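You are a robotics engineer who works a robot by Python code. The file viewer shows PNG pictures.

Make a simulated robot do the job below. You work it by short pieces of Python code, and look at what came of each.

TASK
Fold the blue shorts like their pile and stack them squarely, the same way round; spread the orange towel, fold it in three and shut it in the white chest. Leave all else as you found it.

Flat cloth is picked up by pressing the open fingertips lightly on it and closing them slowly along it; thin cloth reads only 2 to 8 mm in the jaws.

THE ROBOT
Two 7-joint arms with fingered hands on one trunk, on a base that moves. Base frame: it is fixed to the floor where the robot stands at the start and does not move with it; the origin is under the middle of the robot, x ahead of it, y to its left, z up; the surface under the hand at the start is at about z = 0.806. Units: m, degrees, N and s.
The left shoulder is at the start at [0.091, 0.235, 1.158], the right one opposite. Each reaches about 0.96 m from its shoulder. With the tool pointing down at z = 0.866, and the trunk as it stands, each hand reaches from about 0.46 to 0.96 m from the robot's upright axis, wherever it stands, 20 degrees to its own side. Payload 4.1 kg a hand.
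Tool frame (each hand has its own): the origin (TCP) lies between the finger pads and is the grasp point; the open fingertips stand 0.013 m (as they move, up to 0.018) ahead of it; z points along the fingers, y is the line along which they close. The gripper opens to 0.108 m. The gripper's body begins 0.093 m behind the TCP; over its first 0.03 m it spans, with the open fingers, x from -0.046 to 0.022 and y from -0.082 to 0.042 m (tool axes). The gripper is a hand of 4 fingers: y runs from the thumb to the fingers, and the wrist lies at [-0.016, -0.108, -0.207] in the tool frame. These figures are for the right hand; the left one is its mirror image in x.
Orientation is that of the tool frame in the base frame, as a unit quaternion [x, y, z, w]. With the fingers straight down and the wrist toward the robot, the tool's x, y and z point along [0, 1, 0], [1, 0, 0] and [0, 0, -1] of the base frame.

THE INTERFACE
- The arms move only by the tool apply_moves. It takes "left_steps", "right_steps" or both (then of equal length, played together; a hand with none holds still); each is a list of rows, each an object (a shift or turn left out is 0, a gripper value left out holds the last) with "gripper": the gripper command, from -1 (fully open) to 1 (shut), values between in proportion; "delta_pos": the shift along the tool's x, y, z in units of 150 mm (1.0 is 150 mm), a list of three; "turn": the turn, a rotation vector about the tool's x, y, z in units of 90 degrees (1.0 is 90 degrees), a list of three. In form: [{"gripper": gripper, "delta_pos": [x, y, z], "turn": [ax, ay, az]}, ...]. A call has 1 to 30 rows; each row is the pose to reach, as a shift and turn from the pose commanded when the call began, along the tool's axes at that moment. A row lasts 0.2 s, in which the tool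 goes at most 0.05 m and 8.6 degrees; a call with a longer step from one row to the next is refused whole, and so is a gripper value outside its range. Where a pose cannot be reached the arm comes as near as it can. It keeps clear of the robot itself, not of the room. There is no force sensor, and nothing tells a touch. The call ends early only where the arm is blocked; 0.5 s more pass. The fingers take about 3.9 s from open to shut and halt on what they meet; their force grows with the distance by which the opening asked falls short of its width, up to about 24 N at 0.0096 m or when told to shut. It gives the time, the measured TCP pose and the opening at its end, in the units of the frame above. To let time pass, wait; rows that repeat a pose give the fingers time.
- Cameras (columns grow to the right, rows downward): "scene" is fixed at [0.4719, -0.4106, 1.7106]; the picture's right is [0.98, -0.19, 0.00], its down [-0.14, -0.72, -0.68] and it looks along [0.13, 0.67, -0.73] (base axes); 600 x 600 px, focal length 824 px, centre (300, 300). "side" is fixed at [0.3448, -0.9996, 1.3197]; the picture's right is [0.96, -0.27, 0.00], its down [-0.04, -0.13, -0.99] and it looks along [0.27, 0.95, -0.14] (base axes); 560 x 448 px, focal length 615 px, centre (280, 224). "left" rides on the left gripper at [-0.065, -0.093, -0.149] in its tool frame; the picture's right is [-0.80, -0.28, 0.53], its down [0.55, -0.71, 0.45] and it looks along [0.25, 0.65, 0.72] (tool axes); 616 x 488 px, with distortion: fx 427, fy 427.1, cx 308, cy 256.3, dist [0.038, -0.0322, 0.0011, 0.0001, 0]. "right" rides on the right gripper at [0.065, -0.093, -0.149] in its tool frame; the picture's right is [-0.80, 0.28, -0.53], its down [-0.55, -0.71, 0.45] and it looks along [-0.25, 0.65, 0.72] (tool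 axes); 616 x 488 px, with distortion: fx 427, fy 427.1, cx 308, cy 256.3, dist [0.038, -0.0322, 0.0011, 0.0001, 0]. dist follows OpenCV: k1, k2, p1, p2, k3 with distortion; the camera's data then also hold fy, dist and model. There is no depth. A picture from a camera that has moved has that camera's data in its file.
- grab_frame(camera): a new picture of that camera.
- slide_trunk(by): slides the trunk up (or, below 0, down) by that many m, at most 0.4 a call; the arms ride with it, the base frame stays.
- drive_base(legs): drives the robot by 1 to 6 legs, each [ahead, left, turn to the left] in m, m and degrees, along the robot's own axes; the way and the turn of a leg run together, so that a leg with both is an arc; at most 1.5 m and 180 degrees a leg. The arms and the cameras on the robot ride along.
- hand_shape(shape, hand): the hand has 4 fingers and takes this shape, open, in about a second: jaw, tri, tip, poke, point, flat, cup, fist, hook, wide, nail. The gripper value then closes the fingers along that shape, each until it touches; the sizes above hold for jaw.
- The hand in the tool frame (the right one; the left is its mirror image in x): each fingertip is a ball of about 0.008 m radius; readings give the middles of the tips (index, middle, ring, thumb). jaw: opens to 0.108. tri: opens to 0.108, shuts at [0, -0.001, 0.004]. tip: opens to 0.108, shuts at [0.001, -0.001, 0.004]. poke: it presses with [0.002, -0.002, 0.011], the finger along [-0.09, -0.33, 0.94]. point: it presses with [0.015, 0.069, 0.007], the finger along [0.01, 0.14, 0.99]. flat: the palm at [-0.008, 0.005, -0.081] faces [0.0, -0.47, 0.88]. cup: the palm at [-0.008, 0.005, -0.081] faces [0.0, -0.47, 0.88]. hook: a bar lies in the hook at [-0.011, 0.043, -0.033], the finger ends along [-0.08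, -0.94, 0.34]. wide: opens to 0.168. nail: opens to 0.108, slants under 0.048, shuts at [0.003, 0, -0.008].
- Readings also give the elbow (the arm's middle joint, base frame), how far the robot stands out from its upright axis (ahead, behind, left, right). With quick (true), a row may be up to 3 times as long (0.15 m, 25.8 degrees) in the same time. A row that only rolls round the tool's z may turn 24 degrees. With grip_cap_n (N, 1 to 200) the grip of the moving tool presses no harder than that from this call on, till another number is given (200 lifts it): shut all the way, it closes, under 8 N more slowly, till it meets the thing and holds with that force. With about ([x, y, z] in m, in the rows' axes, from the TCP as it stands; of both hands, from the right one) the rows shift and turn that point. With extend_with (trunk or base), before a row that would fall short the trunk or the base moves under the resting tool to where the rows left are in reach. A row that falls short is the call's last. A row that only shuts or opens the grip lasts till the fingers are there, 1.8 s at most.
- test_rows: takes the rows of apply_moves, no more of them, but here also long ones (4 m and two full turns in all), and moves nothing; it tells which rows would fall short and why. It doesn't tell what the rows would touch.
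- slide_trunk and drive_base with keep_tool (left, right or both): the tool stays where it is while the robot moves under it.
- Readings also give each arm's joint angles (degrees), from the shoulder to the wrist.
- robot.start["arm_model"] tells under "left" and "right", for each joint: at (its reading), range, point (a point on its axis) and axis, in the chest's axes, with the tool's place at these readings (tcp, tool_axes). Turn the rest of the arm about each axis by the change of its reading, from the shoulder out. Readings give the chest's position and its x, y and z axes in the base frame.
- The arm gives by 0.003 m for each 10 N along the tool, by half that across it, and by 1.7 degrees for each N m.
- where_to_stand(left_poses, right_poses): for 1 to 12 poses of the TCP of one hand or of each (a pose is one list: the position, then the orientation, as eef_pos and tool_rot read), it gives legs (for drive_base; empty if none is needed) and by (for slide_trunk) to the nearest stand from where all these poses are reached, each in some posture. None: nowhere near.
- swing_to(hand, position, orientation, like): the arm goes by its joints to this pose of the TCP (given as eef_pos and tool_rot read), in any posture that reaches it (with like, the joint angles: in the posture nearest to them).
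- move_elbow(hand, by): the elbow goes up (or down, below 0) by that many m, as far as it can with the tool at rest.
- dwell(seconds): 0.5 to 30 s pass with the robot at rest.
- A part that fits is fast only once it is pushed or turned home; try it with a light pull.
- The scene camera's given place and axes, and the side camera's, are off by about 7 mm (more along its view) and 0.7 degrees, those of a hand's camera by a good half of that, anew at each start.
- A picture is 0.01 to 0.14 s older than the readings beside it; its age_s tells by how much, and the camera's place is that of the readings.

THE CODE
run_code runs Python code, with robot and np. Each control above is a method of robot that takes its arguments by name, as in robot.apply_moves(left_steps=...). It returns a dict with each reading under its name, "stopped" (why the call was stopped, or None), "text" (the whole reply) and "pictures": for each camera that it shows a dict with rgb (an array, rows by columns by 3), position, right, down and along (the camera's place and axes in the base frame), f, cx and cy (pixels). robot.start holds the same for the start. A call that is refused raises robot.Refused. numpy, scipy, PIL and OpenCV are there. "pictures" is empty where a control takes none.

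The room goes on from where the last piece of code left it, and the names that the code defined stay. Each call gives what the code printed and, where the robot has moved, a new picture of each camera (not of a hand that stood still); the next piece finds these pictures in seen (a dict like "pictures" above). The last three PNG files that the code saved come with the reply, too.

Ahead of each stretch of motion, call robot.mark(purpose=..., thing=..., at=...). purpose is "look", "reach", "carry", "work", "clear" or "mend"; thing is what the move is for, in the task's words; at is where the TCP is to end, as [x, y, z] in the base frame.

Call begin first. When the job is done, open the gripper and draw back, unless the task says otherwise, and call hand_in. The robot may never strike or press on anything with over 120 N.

Request:
begin()

```text
The code runs in /workdir/runs/start0.
time: 0.0
left_eef_pos: [0.6299, 0.242, 1.1552]
left_tool_rot: [0.706, 0.708, -0.001, -0.001]
left_grip_width: 0.1075
left_shape: jaw
left_fingertips: [[-0.0081, 0.0609, 0.0036], [0.0102, 0.0602, 0.0036], [0.0273, 0.0624, -0.0002], [0.0071, -0.061, 0.002]]
left_joint angles: [72.6, 63.4, -35.6, 119.4, 70.3, -101.5, 62.8]
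left_elbow: [0.364, 0.504, 1.18]
right_eef_pos: [0.585, -0.2345, 1.1751]
right_tool_rot: [0.706, 0.708, 0.0, 0.0]
right_grip_width: 0.1077
right_shape: jaw
right_fingertips: [[0.0084, 0.0608, 0.004], [-0.0097, 0.0619, 0.0038], [-0.0276, 0.0617, -0.0001], [-0.0069, -0.0613, 0.0025]]
right_joint angles: [79.7, 68.4, -34.9, 103.6, -104.1, 100.1, -132.7]
right_elbow: [0.346, -0.514, 1.226]
trunk travel left (down, up): [-0.65, 0.29]
robot x, y, heading: [-0.0, -0.0019, -0.1]
stands out: [0.71, 0.29, 0.58, 0.6]
chest position: [0.0048, -0.0001, 1.1431]
chest axes: [[1.0, 0.0, -0.0042], [0.0, 1.0, 0.0001], [0.0042, -0.0001, 1.0]]
at 0 s; pictures: scene, right, left, side
```

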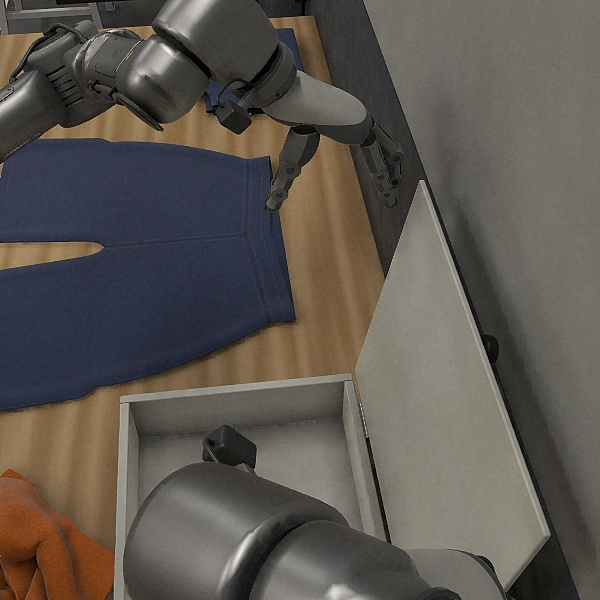

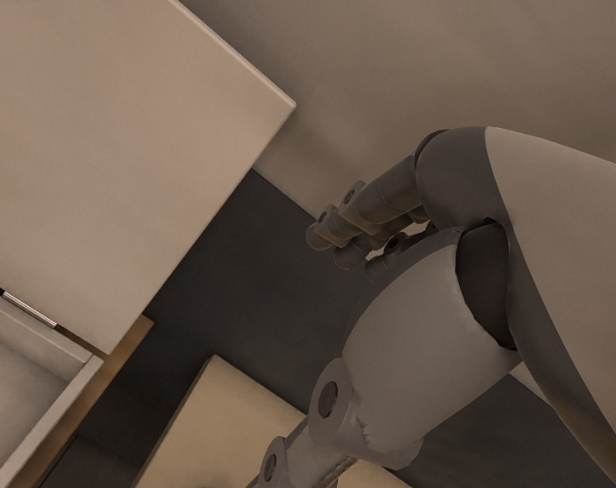

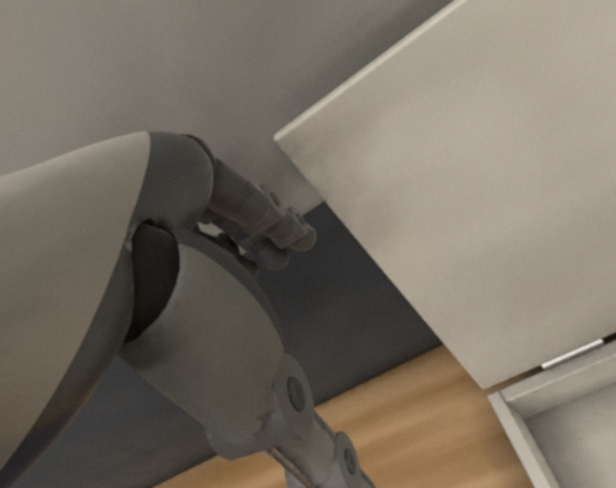

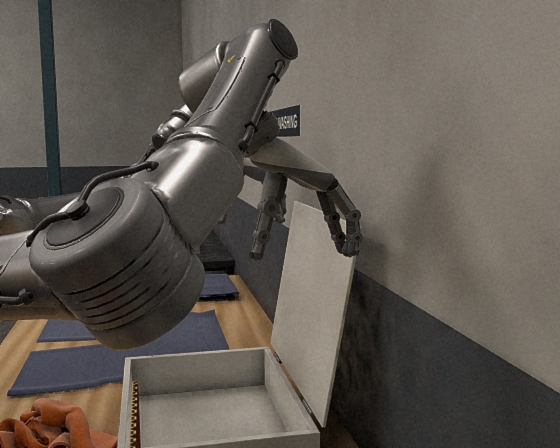

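```python
import numpy as np, cv2, json
from PIL import Image
print(robot.start.keys())
for k,v in robot.start.items():
    if k not in ('pictures','text'):
        print(k, v)
P=robot.start['pictures']
for c in P:
    print(c,{k:v for k,v in P[c].items() if k!='rgb'})
def save(img,name,s=2,crop=None):
    a=img
    if crop: a=a[crop[1]:crop[3],crop[0]:crop[2]]
    a=cv2.resize(a,None,fx=s,fy=s,interpolation=cv2.INTER_CUBIC)
    Image.fromarray(a).save(name)
save(P['scene']['rgb'],'scene.png',2)
save(P['side']['rgb'],'side.png',2)
```

```text
dict_keys(['stopped', 'text', 'time', 'left_eef_pos', 'left_tool_rot', 'left_grip_width', 'left_shape', 'left_fingertips', 'left_joint angles', 'left_elbow', 'right_eef_pos', 'right_tool_rot', 'right_grip_width', 'right_shape', 'right_fingertips', 'right_joint angles', 'right_elbow', 'trunk travel left (down, up)', 'robot x, y, heading', 'stands out', 'chest position', 'chest axes', 'pictures', 'arm_model'])
stopped None
time 0.0
left_eef_pos [0.6299, 0.242, 1.1552]
left_tool_rot [0.706, 0.708, -0.001, -0.001]
left_grip_width 0.1075
left_shape jaw
left_fingertips [[-0.0081, 0.0609, 0.0036], [0.0102, 0.0602, 0.0036], [0.0273, 0.0624, -0.0002], [0.0071, -0.061, 0.002]]
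left_joint angles [72.6, 63.4, -35.6, 119.4, 70.3, -101.5, 62.8]
left_elbow [0.364, 0.504, 1.18]
right_eef_pos [0.585, -0.2345, 1.1751]
right_tool_rot [0.706, 0.708, 0.0, 0.0]
right_grip_width 0.1077
right_shape jaw
right_fingertips [[0.0084, 0.0608, 0.004], [-0.0097, 0.0619, 0.0038], [-0.0276, 0.0617, -0.0001], [-0.0069, -0.0613, 0.0025]]
right_joint angles [79.7, 68.4, -34.9, 103.6, -104.1, 100.1, -132.7]
right_elbow [0.346, -0.514, 1.226]
trunk travel left (down, up) [-0.65, 0.29]
robot x, y, heading [-0.0, -0.0019, -0.1]
stands out [0.71, 0.29, 0.58, 0.6]
chest position [0.0048, -0.0001, 1.1431]
chest axes [[1.0, 0.0, -0.0042], [0.0, 1.0, 0.0001], [0.0042, -0.0001, 1.0]]
arm_model {'left': {'at': [72.56, 63.43, -35.56, 119.42, 70.26, -101.54, 62.78], 'range': [[-66.0, 170.0], [-23.0, 147.0], [-147.0, 147.0], [2.0, 144.0], [-164.0, 164.0], [-115.0, 115.0], [-172.0, 172.0]], 'point': [[0.0652, 0.1658, 0.0006], [0.0859, 0.2348, 0.0152], [0.1617, 0.3211, 0.0173], [0.3587, 0.5043, 0.0381], [0.4117, 0.424, 0.092], [0.5106, 0.2583, 0.2239], [0.544, 0.2584, 0.1802]], 'axis': [[0.0012, -0.9554, -0.2954], [0.2958, -0.2819, 0.9127], [-0.6597, -0.7513, -0.0182], [0.39, -0.3216, -0.8629], [-0.2355, 0.871, -0.4311], [-0.7062, -0.4581, -0.5398], [-0.6071, -0.0005, 0.7947]], 'slides': [False, False, False, False, False, False, False], 'tcp': [0.6202, 0.2422, 0.0177], 'tool_axes': [[-0.0009, 1.0, 0.0], [1.0, 0.0009, 0.0066], [0.0066, 0.0, -1.0]]}, 'right': {'at': [79.67, 68.42, -34.92, 103.57, -104.07, 100.07, -132.67], 'range': [[-66.0, 170.0], [-23.0, 147.0], [-147.0, 147.0], [2.0, 144.0], [-164.0, 164.0], [-115.0, 115.0], [-172.0, 172.0]], 'point': [[0.0652, -0.1656, 0.0006], [0.0865, -0.2339, 0.0177], [0.1572, -0.3232, 0.0322], [0.3406, -0.5142, 0.0845], [0.4085, -0.4574, 0.1503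], [0.4653, -0.2507, 0.2434], [0.4987, -0.2506, 0.1997]], 'axis': [[-0.0012, -0.9553, 0.2956], [-0.1754, -0.2908, -0.9406], [0.6156, -0.778, 0.1257], [-0.5296, -0.2902, 0.7971], [0.4229, 0.7243, 0.5446], [-0.5845, 0.6773, -0.4468], [0.6079, 0.0008, -0.794]], 'slides': [False, False, False, False, False, False, False], 'tcp': [0.5751, -0.2343, 0.0373], 'tool_axes': [[-0.001, 1.0, 0.0002], [1.0, 0.001, 0.0076], [0.0076, 0.0002, -1.0]]}}
scene {'position': array([ 0.4719, -0.4106,  1.7106]), 'right': array([ 0.9821, -0.1885,  0.    ]), 'down': array([-0.1379, -0.7182, -0.682 ]), 'along': array([ 0.1286,  0.6698, -0.7313]), 'f': 824.2, 'cx': 300.0, 'cy': 300.0, 'age_s': 0.132}
right {'position': array([ 0.4922, -0.1686,  1.3238]), 'right': array([ 0.2852, -0.7971,  0.5322]), 'down': array([-0.7049, -0.5507, -0.4471]), 'along': array([ 0.6495, -0.2477, -0.719 ]), 'f': 427.0, 'cx': 308.0, 'cy': 256.3, 'fy': 427.1, 'dist': array([ 0.038 , -0.0322,  0.0011,  0.0001,  0.    ]), 'model': 'radial', 'age_s': 0.136}
left {'position': array([0.5367, 0.1772, 1.3049]), 'right': array([-0.2824, -0.7986, -0.5317]), 'down': array([-0.7075,  0.5476, -0.4467]), 'along': array([ 0.6479,  0.25  , -0.7196]), 'f': 427.0, 'cx': 308.0, 'cy': 256.3, 'fy': 427.1, 'dist': array([ 0.038 , -0.0322,  0.0011,  0.0001,  0.    ]), 'model': 'radial', 'age_s': 0.12}
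side {'position': array([ 0.3448, -0.9996,  1.3197]), 'right': array([ 0.9634, -0.268 ,  0.    ]), 'down': array([-0.037 , -0.133 , -0.9904]), 'along': array([ 0.2655,  0.9542, -0.138 ]), 'f': 615.4, 'cx': 280.0, 'cy': 224.0, 'age_s': 0.119}
at 0 s; pictures: scene.png, side.png
```

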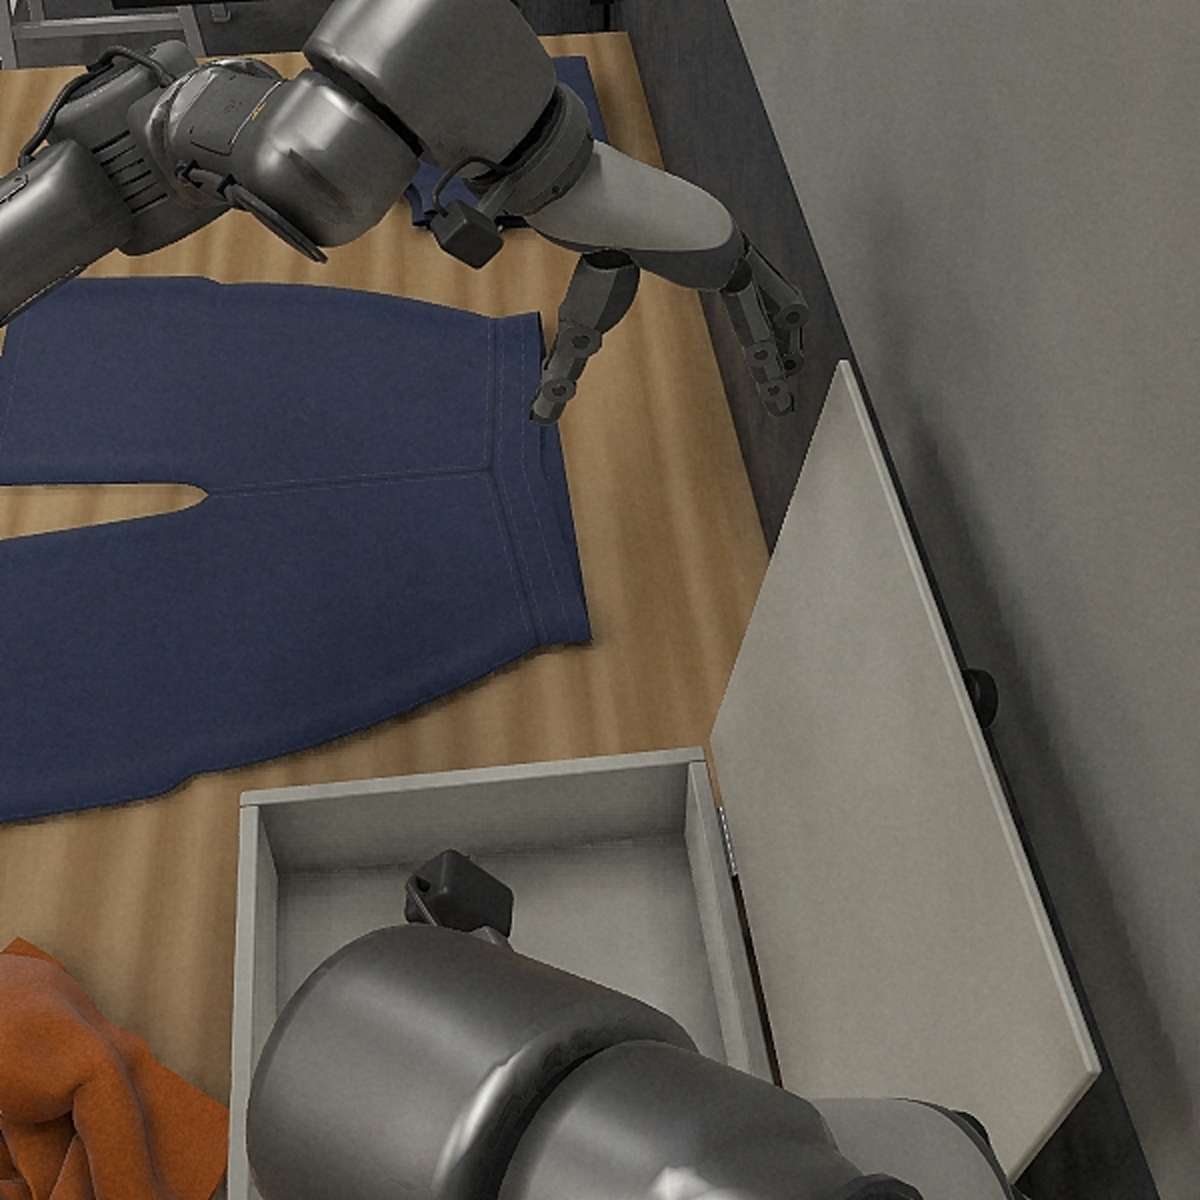

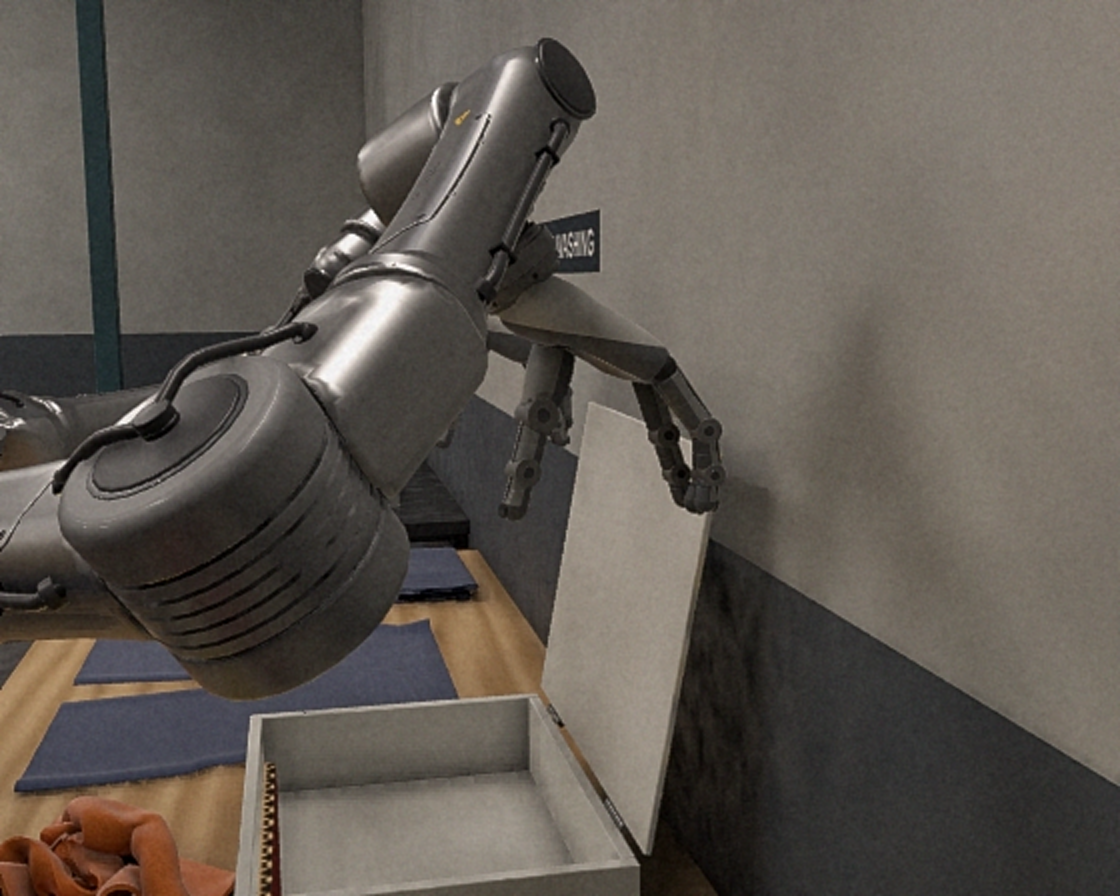

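```python
def ray(cam,u,v):
    x=(u-cam['cx'])/cam['f']; y=(v-cam['cy'])/cam.get('fy',cam['f'])
    if 'dist' in cam:
        K=np.array([[cam['f'],0,cam['cx']],[0,cam['fy'],cam['cy']],[0,0,1]])
        p=cv2.undistortPoints(np.array([[[u,v]]],float),K,np.array(cam['dist']))
        x,y=p[0,0]
    d=np.array(cam['along'])+x*np.array(cam['right'])+y*np.array(cam['down'])
    return d/np.linalg.norm(d)
def onz(cam,u,v,z=0.806):
    d=ray(cam,u,v); o=np.array(cam['position'])
    t=(z-o[2])/d[2]
    return o+t*d
def proj(cam,p):
    p=np.atleast_2d(np.array(p,float))
    q=p-np.array(cam['position'])
    X=q@np.array(cam['right']);Y=q@np.array(cam['down']);Z=q@np.array(cam['along'])
    x=X/Z;y=Y/Z
    if 'dist' in cam:
        k1,k2,p1,p2,k3=cam['dist']; r2=x*x+y*y
        rad=1+k1*r2+k2*r2*r2+k3*r2**3
        x,y=x*rad+2*p1*x*y+p2*(r2+2*x*x), y*rad+p1*(r2+2*y*y)+2*p2*x*y
    return np.stack([cam['cx']+cam['f']*x, cam['cy']+cam.get('fy',cam['f'])*y],-1),Z
def tri(c1,uv1,c2,uv2):
    o1=np.array(c1['position']);o2=np.array(c2['position']);d1=ray(c1,*uv1);d2=ray(c2,*uv2)
    A=np.stack([d1,-d2],1); t=np.linalg.lstsq(A,o2-o1,rcond=None)[0]
    a=o1+t[0]*d1;b=o2+t[1]*d2
    return (a+b)/2,np.linalg.norm(a-b)
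def ortho(cam,z=0.806,x0=0.1,x1=1.0,y0=-0.6,y1=1.1,res=0.002,grid=True):
    # top view: image up = +x, image left = +y
    xs=np.arange(x1,x0,-res); ys=np.arange(y1,y0,-res)
    X,Y=np.meshgrid(xs,ys,indexing='ij')
    uv,Z=proj(cam,np.stack([X.ravel(),Y.ravel(),np.full(X.size,z)],1))
    uv[Z<0.02]=-1000
    m=uv.reshape(X.shape+(2,)).astype(np.float32)
    im=cv2.remap(cam['rgb'],m[...,0],m[...,1],cv2.INTER_CUBIC).copy()
    if grid:
        for x in np.arange(np.ceil(x0*10)/10,x1,0.1):
            r=int(round((x1-x)/res)); 
            ov=im.copy(); cv2.line(ov,(0,r),(im.shape[1],r),(255,255,0),1); im=cv2.addWeighted(ov,0.3,im,0.7,0)
            cv2.putText(im,'%.1f'%x,(2,r-2),0,0.45,(255,255,0),1)
        for y in np.arange(np.ceil(y0*10)/10,y1,0.1):
            c=int(round((y1-y)/res))
            ov=im.copy(); cv2.line(ov,(c,0),(c,im.shape[0]),(255,255,0),1); im=cv2.addWeighted(ov,0.3,im,0.7,0)
            cv2.putText(im,'%.1f'%y,(c+2,12),0,0.45,(255,255,0),1)
    return im
np.set_printoptions(precision=4,suppress=True)
sc=P['scene'];sd=P['side']
Image.fromarray(ortho(sc,res=0.0015)).save('o_scene.png')
Image.fromarray(ortho(sd,res=0.0015)).save('o_side.png')
save(sd['rgb'],'side_c.png',4,(0,250,340,448))
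for n,a,b in [('chest FL',(121,397),(126,358)),('chest FR',(351,374),(270,348)),('lid far top',(421,180),(295,201)),('lid near top',(550,536),(356,257)),('waist near',(296,320),(229,349)),('waist far',(270,156),(214,310)),('table corner',(314,16),(239,275))]:
    print(n,tri(sc,a,sd,b))
```

```text
chest FL (array([0.3669, 0.2298, 0.8811]), np.float64(0.003714990583588528))
chest FR (array([0.6583, 0.2102, 0.8815]), np.float64(0.0024471214575587596))
lid far top (array([0.7115, 0.2017, 1.1924]), np.float64(0.0010398288715569978))
lid near top (array([ 0.702 , -0.161 ,  1.1453]), np.float64(0.011854084000017296))
waist near (array([0.6061, 0.3555, 0.8351]), np.float64(0.013884311110736815))
waist far (array([0.638 , 0.7669, 0.8129]), np.float64(0.01104341628229303))
table corner (array([0.819 , 1.2667, 0.8005]), np.float64(0.013092712187556607))
at 0 s; pictures: o_scene.png, o_side.png, side_c.png
```

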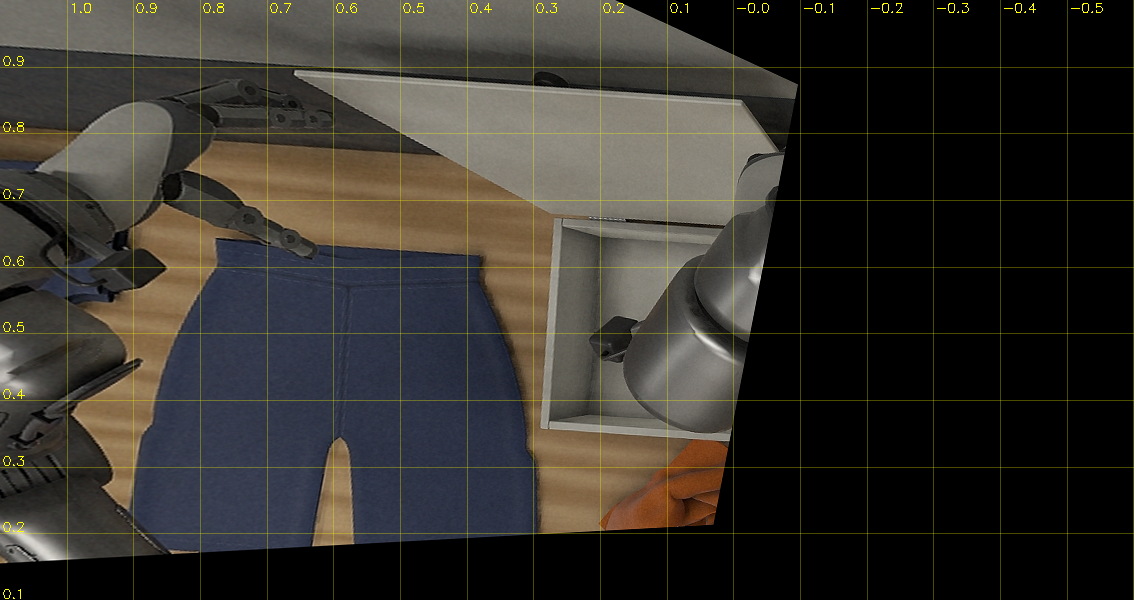

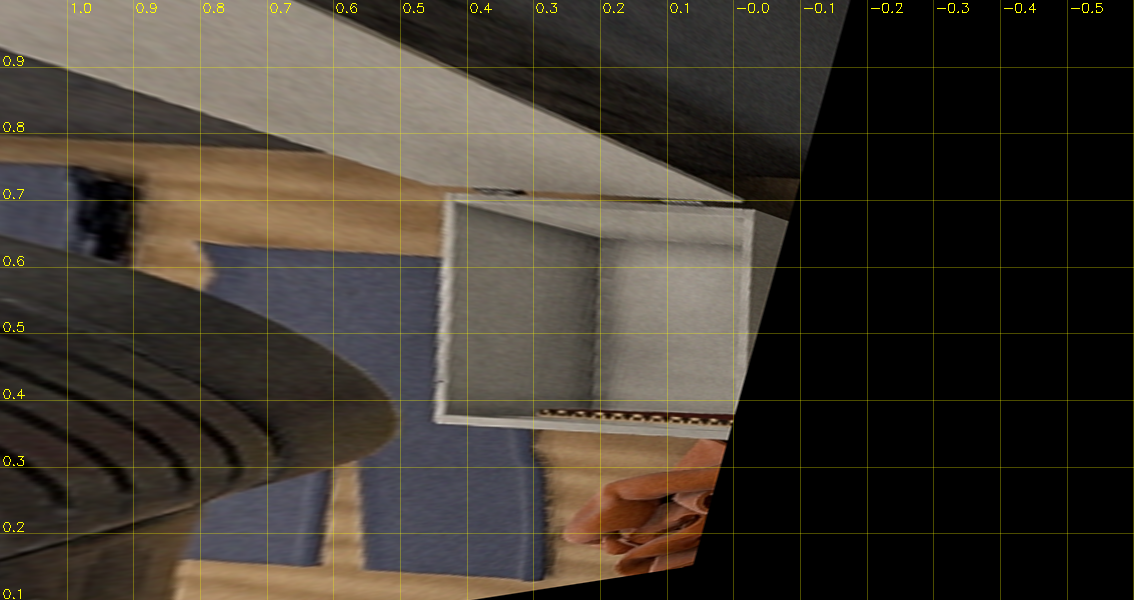

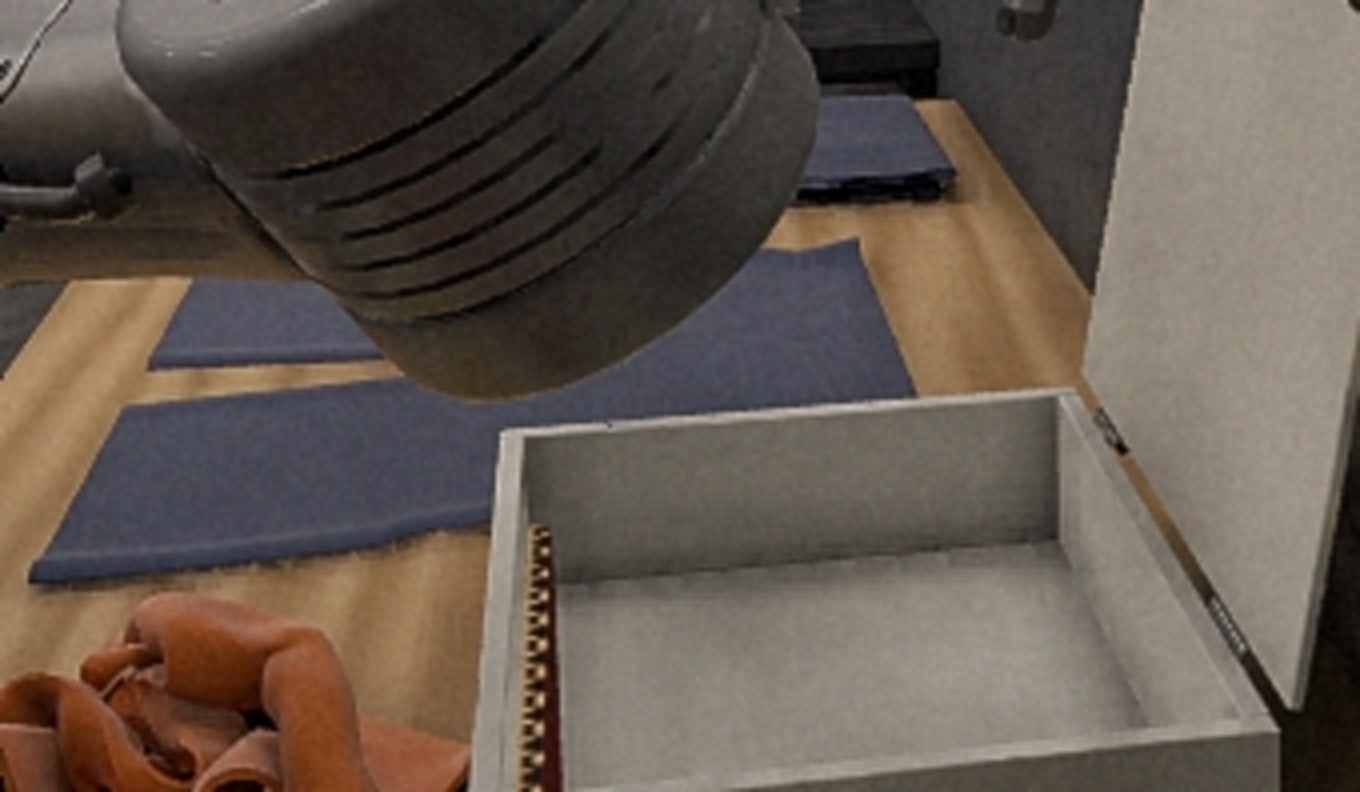

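```python
import time
for uv in [(0,345),(16,320),(239,275),(8,394),(31,351),(37,342),(47,320)]:
    print(uv,onz(sd,*uv))
for uv in [(314,16),(0,35),(385,277),(104,248),(296,320),(270,156),(206,112),(265,113),(293,28)]:
    print(uv,onz(sc,*uv))
r=P['right'];l=P['left']
for uv in [(153,320),(30,487),(143,313)]: print('r',uv,onz(r,*uv))
for uv in [(443,345),(160,487),(320,405)]: print('l',uv,onz(l,*uv))
print('chest near top corner',tri(r,(103,362),sd,(319,432)))
print('lid near top', tri(r,(296,104),sd,(356,257)), tri(r,(296,104),sc,(550,536)))
print('lid far top', tri(l,(275,137),sc,(421,180)))
print('chest FR', tri(l,(490,395),sc,(351,374)))
qd=[0.7071,0.7071,0,0]
print(robot.where_to_stand(left_poses=[[0.62,0.38,0.81]+qd,[0.63,0.77,0.81]+qd],right_poses=[[0.16,0.30,0.81]+qd,[0.18,0.88,0.81]+qd]))
```

```text
(0, 345) [0.0667 0.6215 0.806 ]
(16, 320) [0.0751 0.8417 0.806 ]
(239, 275) [0.8075 1.2436 0.806 ]
(8, 394) [0.132  0.2933 0.806 ]
(31, 351) [0.1468 0.5535 0.806 ]
(37, 342) [0.1537 0.6211 0.806 ]
(47, 320) [0.1603 0.818  0.806 ]
(314, 16) [0.8233 1.2555 0.806 ]
(0, 35) [0.1459 1.3019 0.806 ]
(385, 277) [0.7687 0.4408 0.806 ]
(104, 248) [0.3454 0.5882 0.806 ]
(296, 320) [0.6176 0.3796 0.806 ]
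(270, 156) [0.6447 0.7748 0.806 ]
(206, 112) [0.5474 0.933  0.806 ]
(265, 113) [0.6573 0.9085 0.806 ]
(293, 28) [0.7681 1.2127 0.806 ]
r (153, 320) [ 0.7264 -0.1906  0.806 ]
r (30, 487) [ 0.5281 -0.1799  0.806 ]
r (143, 313) [ 0.7278 -0.176   0.806 ]
l (443, 345) [0.7472 0.2342 0.806 ]
l (160, 487) [0.7728 0.702  0.806 ]
l (320, 405) [0.7583 0.4114 0.806 ]
chest near top corner (array([ 0.6344, -0.1703,  0.8799]), np.float64(0.004473662894050303))
lid near top (array([ 0.7015, -0.1749,  1.1644]), np.float64(0.04126659364453641)) (array([ 0.6906, -0.1787,  1.1928]), np.float64(0.008754662291069238))
lid far top (array([0.7154, 0.2091, 1.1886]), np.float64(0.004152559407596768))
chest FR (array([0.6562, 0.2121, 0.8787]), np.float64(0.0029351837222437323))
{'stopped': None, 'text': 'legs: [[-0.075, 0.6, 0.0], [0.0, 0.0, -90.0]]\nby: 0.0', 'legs': [[-0.075, 0.6, 0.0], [0.0, 0.0, -90.0]], 'by': 0.0, 'pictures': {}}
at 0 s; pictures: scene, side
```

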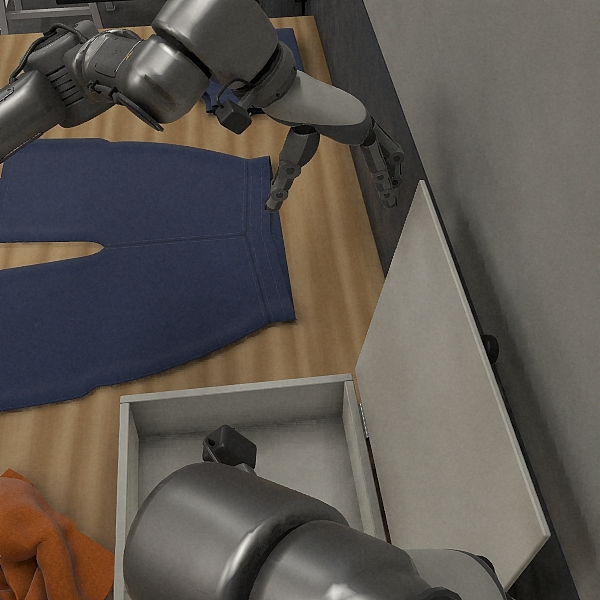

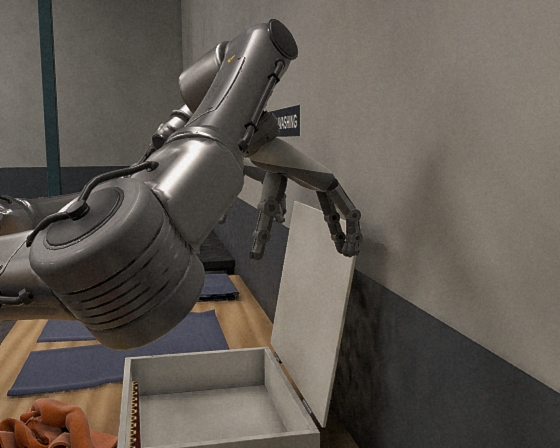

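```python
def show(r,keys=('left_eef_pos','left_tool_rot','left_grip_width','right_eef_pos','right_tool_rot','right_grip_width','robot x, y, heading','chest position','left_elbow','right_elbow','left_joint angles','right_joint angles','time','stopped')):
    for k in keys:
        if k in r: print(k,r[k])
robot.mark(purpose="reach",thing="blue shorts",at=[0.30,0.25,1.155])
R=robot.drive_base(legs=[[-0.33,0.0,0.0]])
show(R); print(R['text'])
```

```text
left_eef_pos [0.3006, 0.2447, 1.155]
left_tool_rot [0.705, 0.71, -0.001, -0.001]
left_grip_width 0.1075
right_eef_pos [0.2583, -0.2324, 1.1748]
right_tool_rot [0.705, 0.71, -0.001, -0.001]
right_grip_width 0.1077
robot x, y, heading [-0.3292, -0.0017, 0.3]
chest position [-0.3234, -0.0007, 1.143]
left_elbow [0.033, 0.505, 1.18]
right_elbow [0.02, -0.513, 1.226]
left_joint angles [72.6, 63.4, -35.6, 119.3, 70.3, -101.6, 62.7]
right_joint angles [79.7, 68.4, -34.9, 103.5, -104.1, 100.1, -132.7]
time 2.8
stopped None
time: 2.8
left_eef_pos: [0.3006, 0.2447, 1.155]
left_tool_rot: [0.705, 0.71, -0.001, -0.001]
left_grip_width: 0.1075
left_shape: jaw
left_fingertips: [[-0.0081, 0.0609, 0.0036], [0.0102, 0.0602, 0.0036], [0.0273, 0.0624, -0.0002], [0.0071, -0.061, 0.002]]
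left_joint angles: [72.6, 63.4, -35.6, 119.3, 70.3, -101.6, 62.7]
left_elbow: [0.033, 0.505, 1.18]
right_eef_pos: [0.2583, -0.2324, 1.1748]
right_tool_rot: [0.705, 0.71, -0.001, -0.001]
right_grip_width: 0.1077
right_shape: jaw
right_fingertips: [[0.0084, 0.0608, 0.004], [-0.0097, 0.0619, 0.0038], [-0.0276, 0.0617, -0.0001], [-0.0069, -0.0613, 0.0025]]
right_joint angles: [79.7, 68.4, -34.9, 103.5, -104.1, 100.1, -132.7]
right_elbow: [0.02, -0.513, 1.226]
trunk travel left (down, up): [-0.65, 0.29]
robot x, y, heading: [-0.3292, -0.0017, 0.3]
stands out: [0.71, 0.29, 0.58, 0.6]
chest position: [-0.3234, -0.0007, 1.143]
chest axes: [[1.0, 0.0054, -0.0045], [-0.0054, 1.0, 0.0001], [0.0045, -0.0001, 1.0]]
at 3 s; pictures: scene, right, left, side
```

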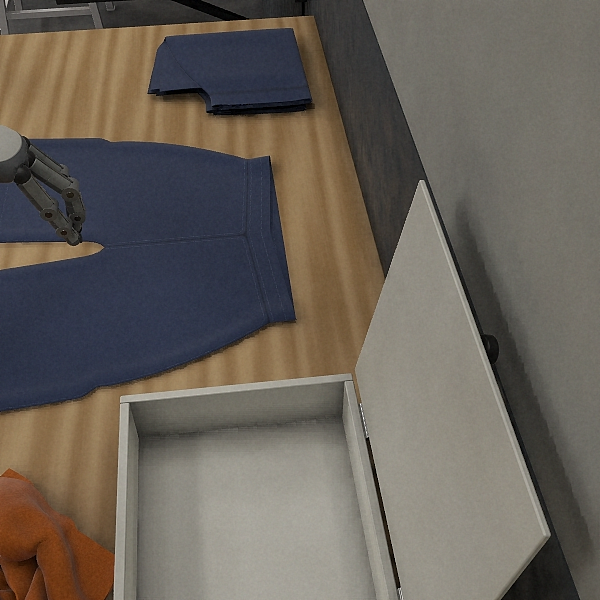

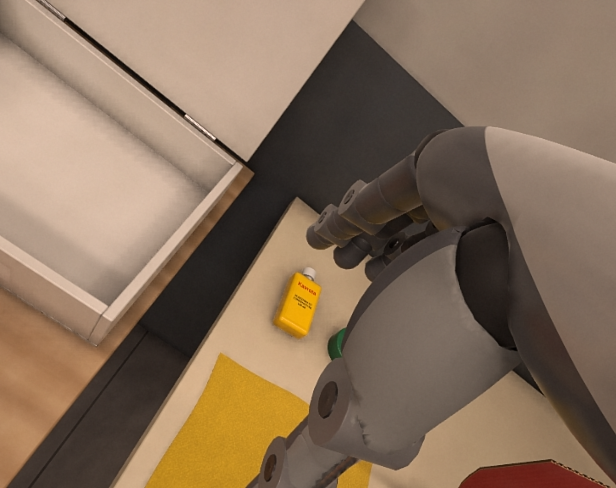

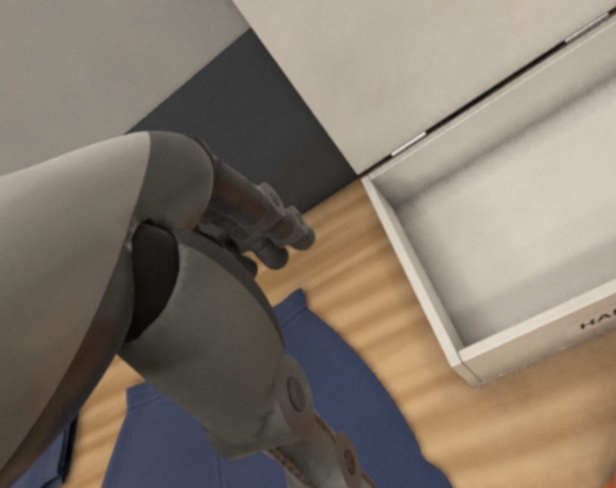

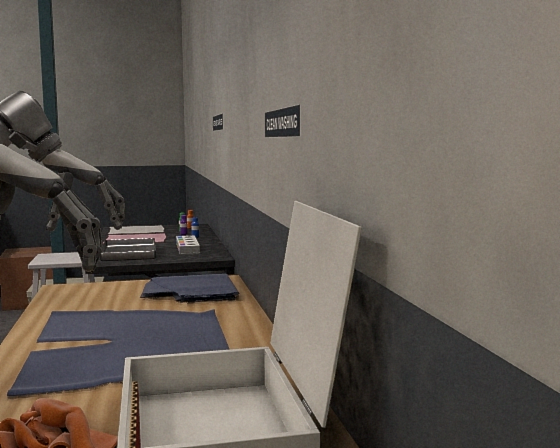

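```python
S1=dict(seen)
sc=seen['scene'];sd=seen['side']
def avg(cam,n=8):
    fr=[robot.grab_frame(camera=cam)['pictures'][cam] for i in range(n)]
    c=dict(fr[-1]); c['rgb']=np.mean([f['rgb'].astype(np.float32) for f in fr],0).round().astype(np.uint8); return c
def gam(a,g=0.6,k=1.0):
    return (255*np.clip(k*(a/255.)**g,0,1)).astype(np.uint8)
sc=avg('scene');sd=avg('side')
SC0=sc;SD0=sd
save(gam(sc['rgb'],0.6,1.2),'pile.png',7,(135,10,330,130))
save(gam(sd['rgb'],0.6,1.2),'pile_side.png',10,(125,260,255,315))
Image.fromarray(gam(ortho(sc,x0=0.05,x1=0.85,y0=0.2,y1=1.35,res=0.001),0.7)).save('o_scene.png')
```

```text
at 3 s; pictures: pile.png, pile_side.png, o_scene.png
```

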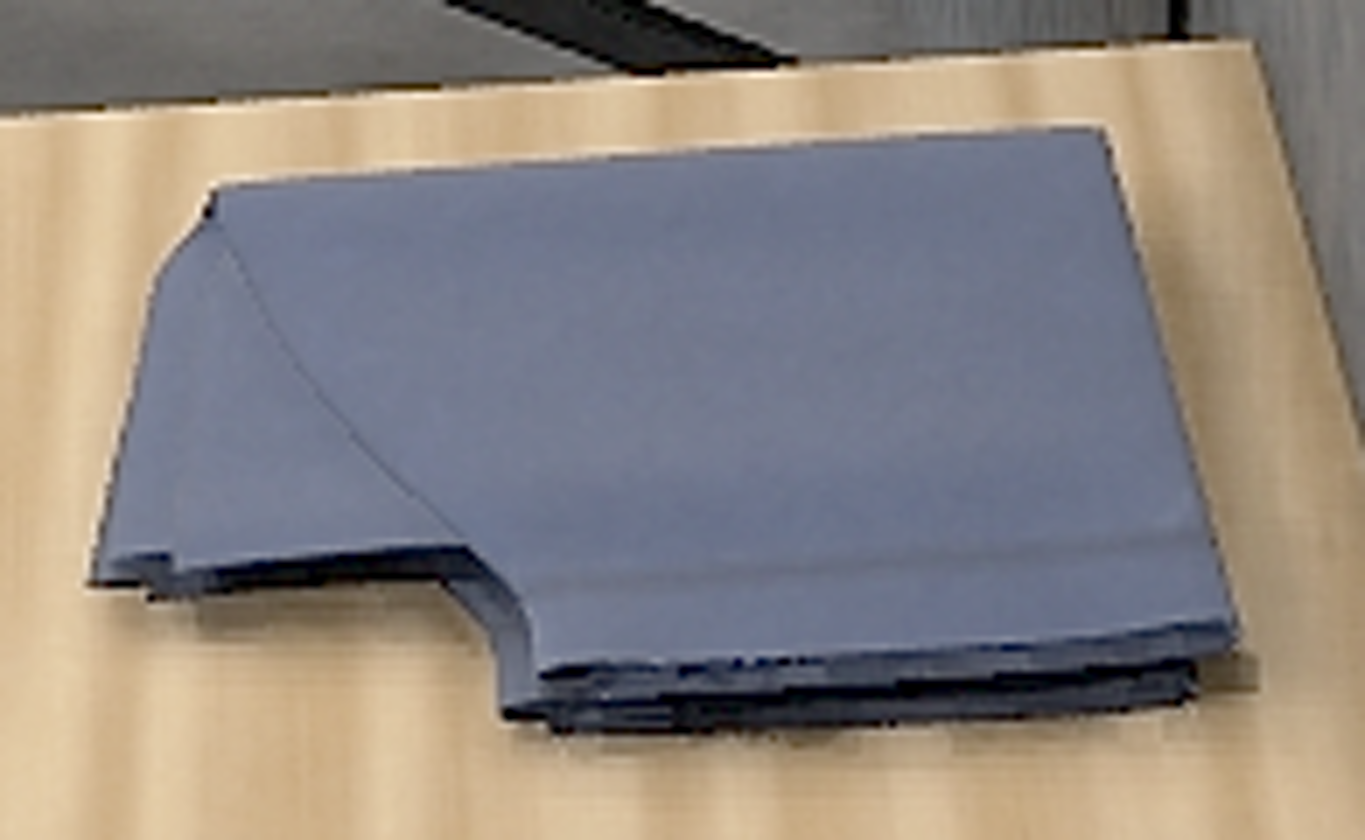

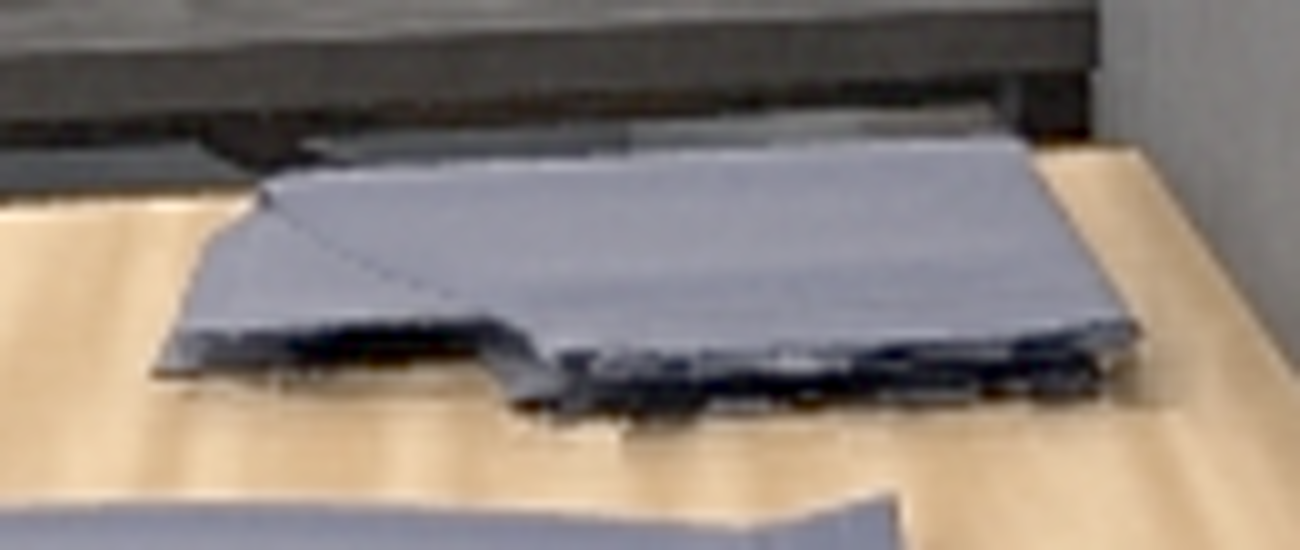

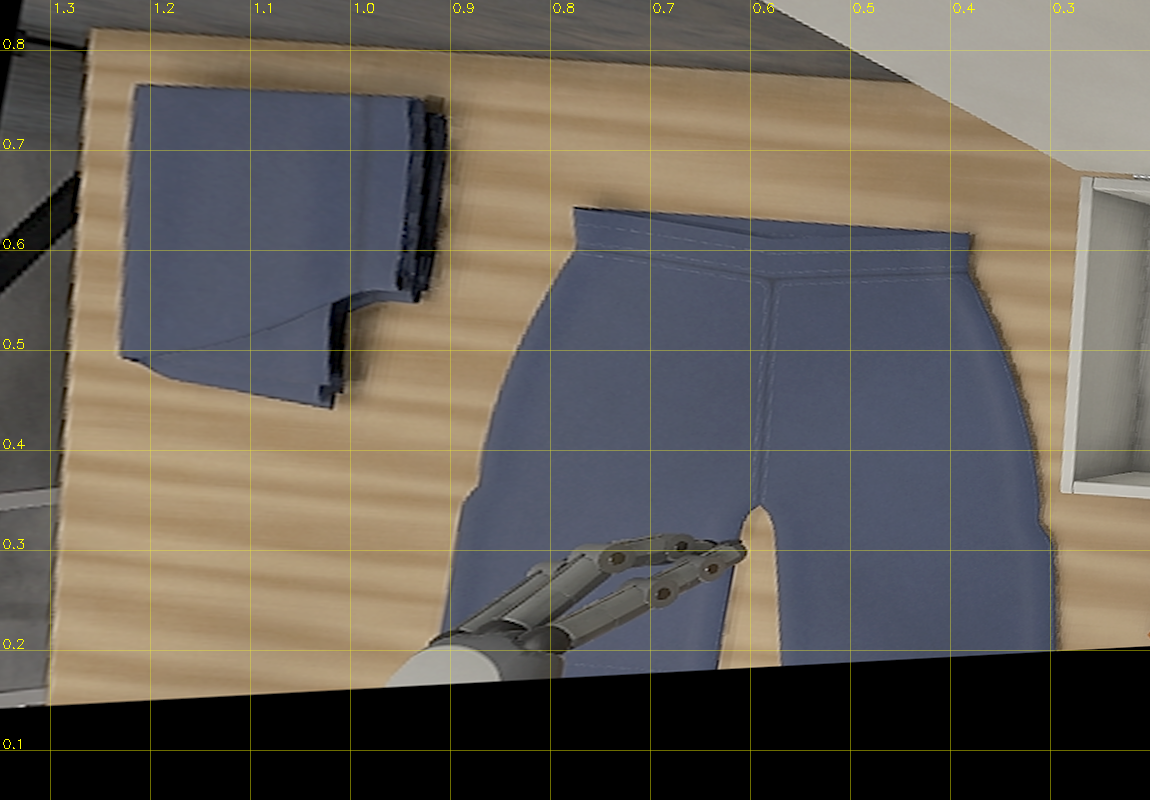

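```python
from scipy.spatial.transform import Rotation as Rot, Slerp
from scipy.optimize import least_squares
AM=robot.start['arm_model']
def fk(side,q,allp=False):
    m=AM[side]; Rm=np.eye(3); t=np.zeros(3); pts=[]; axs=[]
    for i in range(7):
        a=np.array(m['axis'][i]); a/=np.linalg.norm(a); p=np.array(m['point'][i])
        pts.append(Rm@p+t); axs.append(Rm@a)
        Ri=Rot.from_rotvec(a*np.radians(q[i]-m['at'][i])).as_matrix()
        t=Rm@(p-Ri@p)+t; Rm=Rm@Ri
    T=Rm@np.array(m['tcp'])+t
    A=Rm@np.array(m['tool_axes']).T
    return (T,A,np.array(pts),np.array(axs)) if allp else (T,A)
def ik(side,p,A,q0,it=60,wmid=0.3):
    rg=np.array(AM[side]['range']); q=np.array(q0,float); mid=rg.mean(1); half=(rg[:,1]-rg[:,0])/2
    for k in range(it):
        T,B,pts,axs=fk(side,q,True)
        e=np.r_[p-T,0.25*Rot.from_matrix(A@B.T).as_rotvec()]
        J=np.r_[np.cross(axs,T-pts).T,0.25*axs.T]
        Ji=J.T@np.linalg.inv(J@J.T+2e-4*np.eye(6))
        u=(q-mid)/half
        g=-wmid*u**5*(1 if k<it-10 else 0)
        dq=Ji@e+(np.eye(7)-np.linalg.pinv(J)@J)@g*0.3
        n=np.abs(dq).max()
        if n>0.25: dq*=0.25/n
        q=np.clip(q+np.degrees(dq),rg[:,0]+1,rg[:,1]-1)
    T,B,pts,axs=fk(side,q,True)
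    err=np.linalg.norm(np.r_[p-T,0.25*Rot.from_matrix(A@B.T).as_rotvec()])
    return q,err,np.min(np.minimum(q-rg[:,0],rg[:,1]-q)),pts
def Rz(d): return Rot.from_euler('z',d,degrees=True).as_matrix()
def Rax(a,d): a=np.array(a,float); return Rot.from_rotvec(a/np.linalg.norm(a)*np.radians(d)).as_matrix()
DOWN=np.array([[0,1,0],[1,0,0],[0,0,-1.]]).T
def ori(yaw,pitch=0,roll=0):
    # yaw: heading of tool y (thumb->fingers). pitch>0: fingers swing toward tool +y (wrist lower). roll about heading
    return Rz(yaw)@Rax([1,0,0],roll)@Rax([0,1,0],-pitch)@DOWN
def tochest(stand,p,A):
    x,y,h,dz=stand
    o=np.array([x,y,0])+Rz(h)@np.array([0.0098,0,1.140+dz])
    return Rz(-h)@(np.array(p)-o),Rz(-h)@A
def fromchest(stand,p):
    x,y,h,dz=stand
    o=np.array([x,y,0])+Rz(h)@np.array([0.0098,0,1.140+dz])
    return (Rz(h)@np.array(p).T).T+o
def c7(u,v): return (135+(u+0.5)/7-0.5,10+(v+0.5)/7-0.5)
def c10(u,v): return (125+(u+0.5)/10-0.5,260+(v+0.5)/10-0.5)
pp={'crease far':((1103,128),(1018,138)),'crease near':((215,190),(265,183)),'waist far':((1230,618),(1135,320)),'waist near':((540,665),(552,352)),'hem near top':((172,570),(200,333)),'hem low':((90,582),(153,373)),'waist low near':((502,710),(512,403)),'waist low far':((1195,700),(1100,392))}
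for n,(a,b) in pp.items():
    print(n,tri(SC0,c7(*a),SD0,c10(*b)), onz(SC0,*c7(*a),0.835))
save(gam(SD0['rgb'],0.7,1.1),'side_c.png',5,(0,290,260,410))
save(gam(SC0['rgb'],0.6,1.2),'sc_c.png',4,(0,120,320,430))
```

```text
crease far (array([0.7517, 1.1686, 0.8318]), np.float64(0.012851453557003697)) [0.757  1.1616 0.835 ]
crease near (array([0.4853, 1.1978, 0.8241]), np.float64(0.015366697778776892)) [0.4926 1.1754 0.835 ]
waist far (array([0.7405, 0.9116, 0.8272]), np.float64(0.010063876625668235)) [0.7431 0.899  0.835 ]
waist near (array([0.5544, 0.9287, 0.8248]), np.float64(0.009755522382607787)) [0.5581 0.9119 0.835 ]
hem near top (array([0.4545, 1.0058, 0.8182]), np.float64(0.021436825479198306)) [0.4652 0.9759 0.835 ]
hem low (array([0.4357, 1.0321, 0.7997]), np.float64(0.0123185312477425)) [0.4429 0.9742 0.835 ]
waist low near (array([0.5428, 0.9365, 0.8068]), np.float64(0.01109411230324766)) [0.5458 0.893  0.835 ]
waist low far (array([0.7291, 0.9077, 0.8051]), np.float64(0.012240704892815396)) [0.7264 0.863  0.835 ]
at 3 s; pictures: side_c.png, sc_c.png
```

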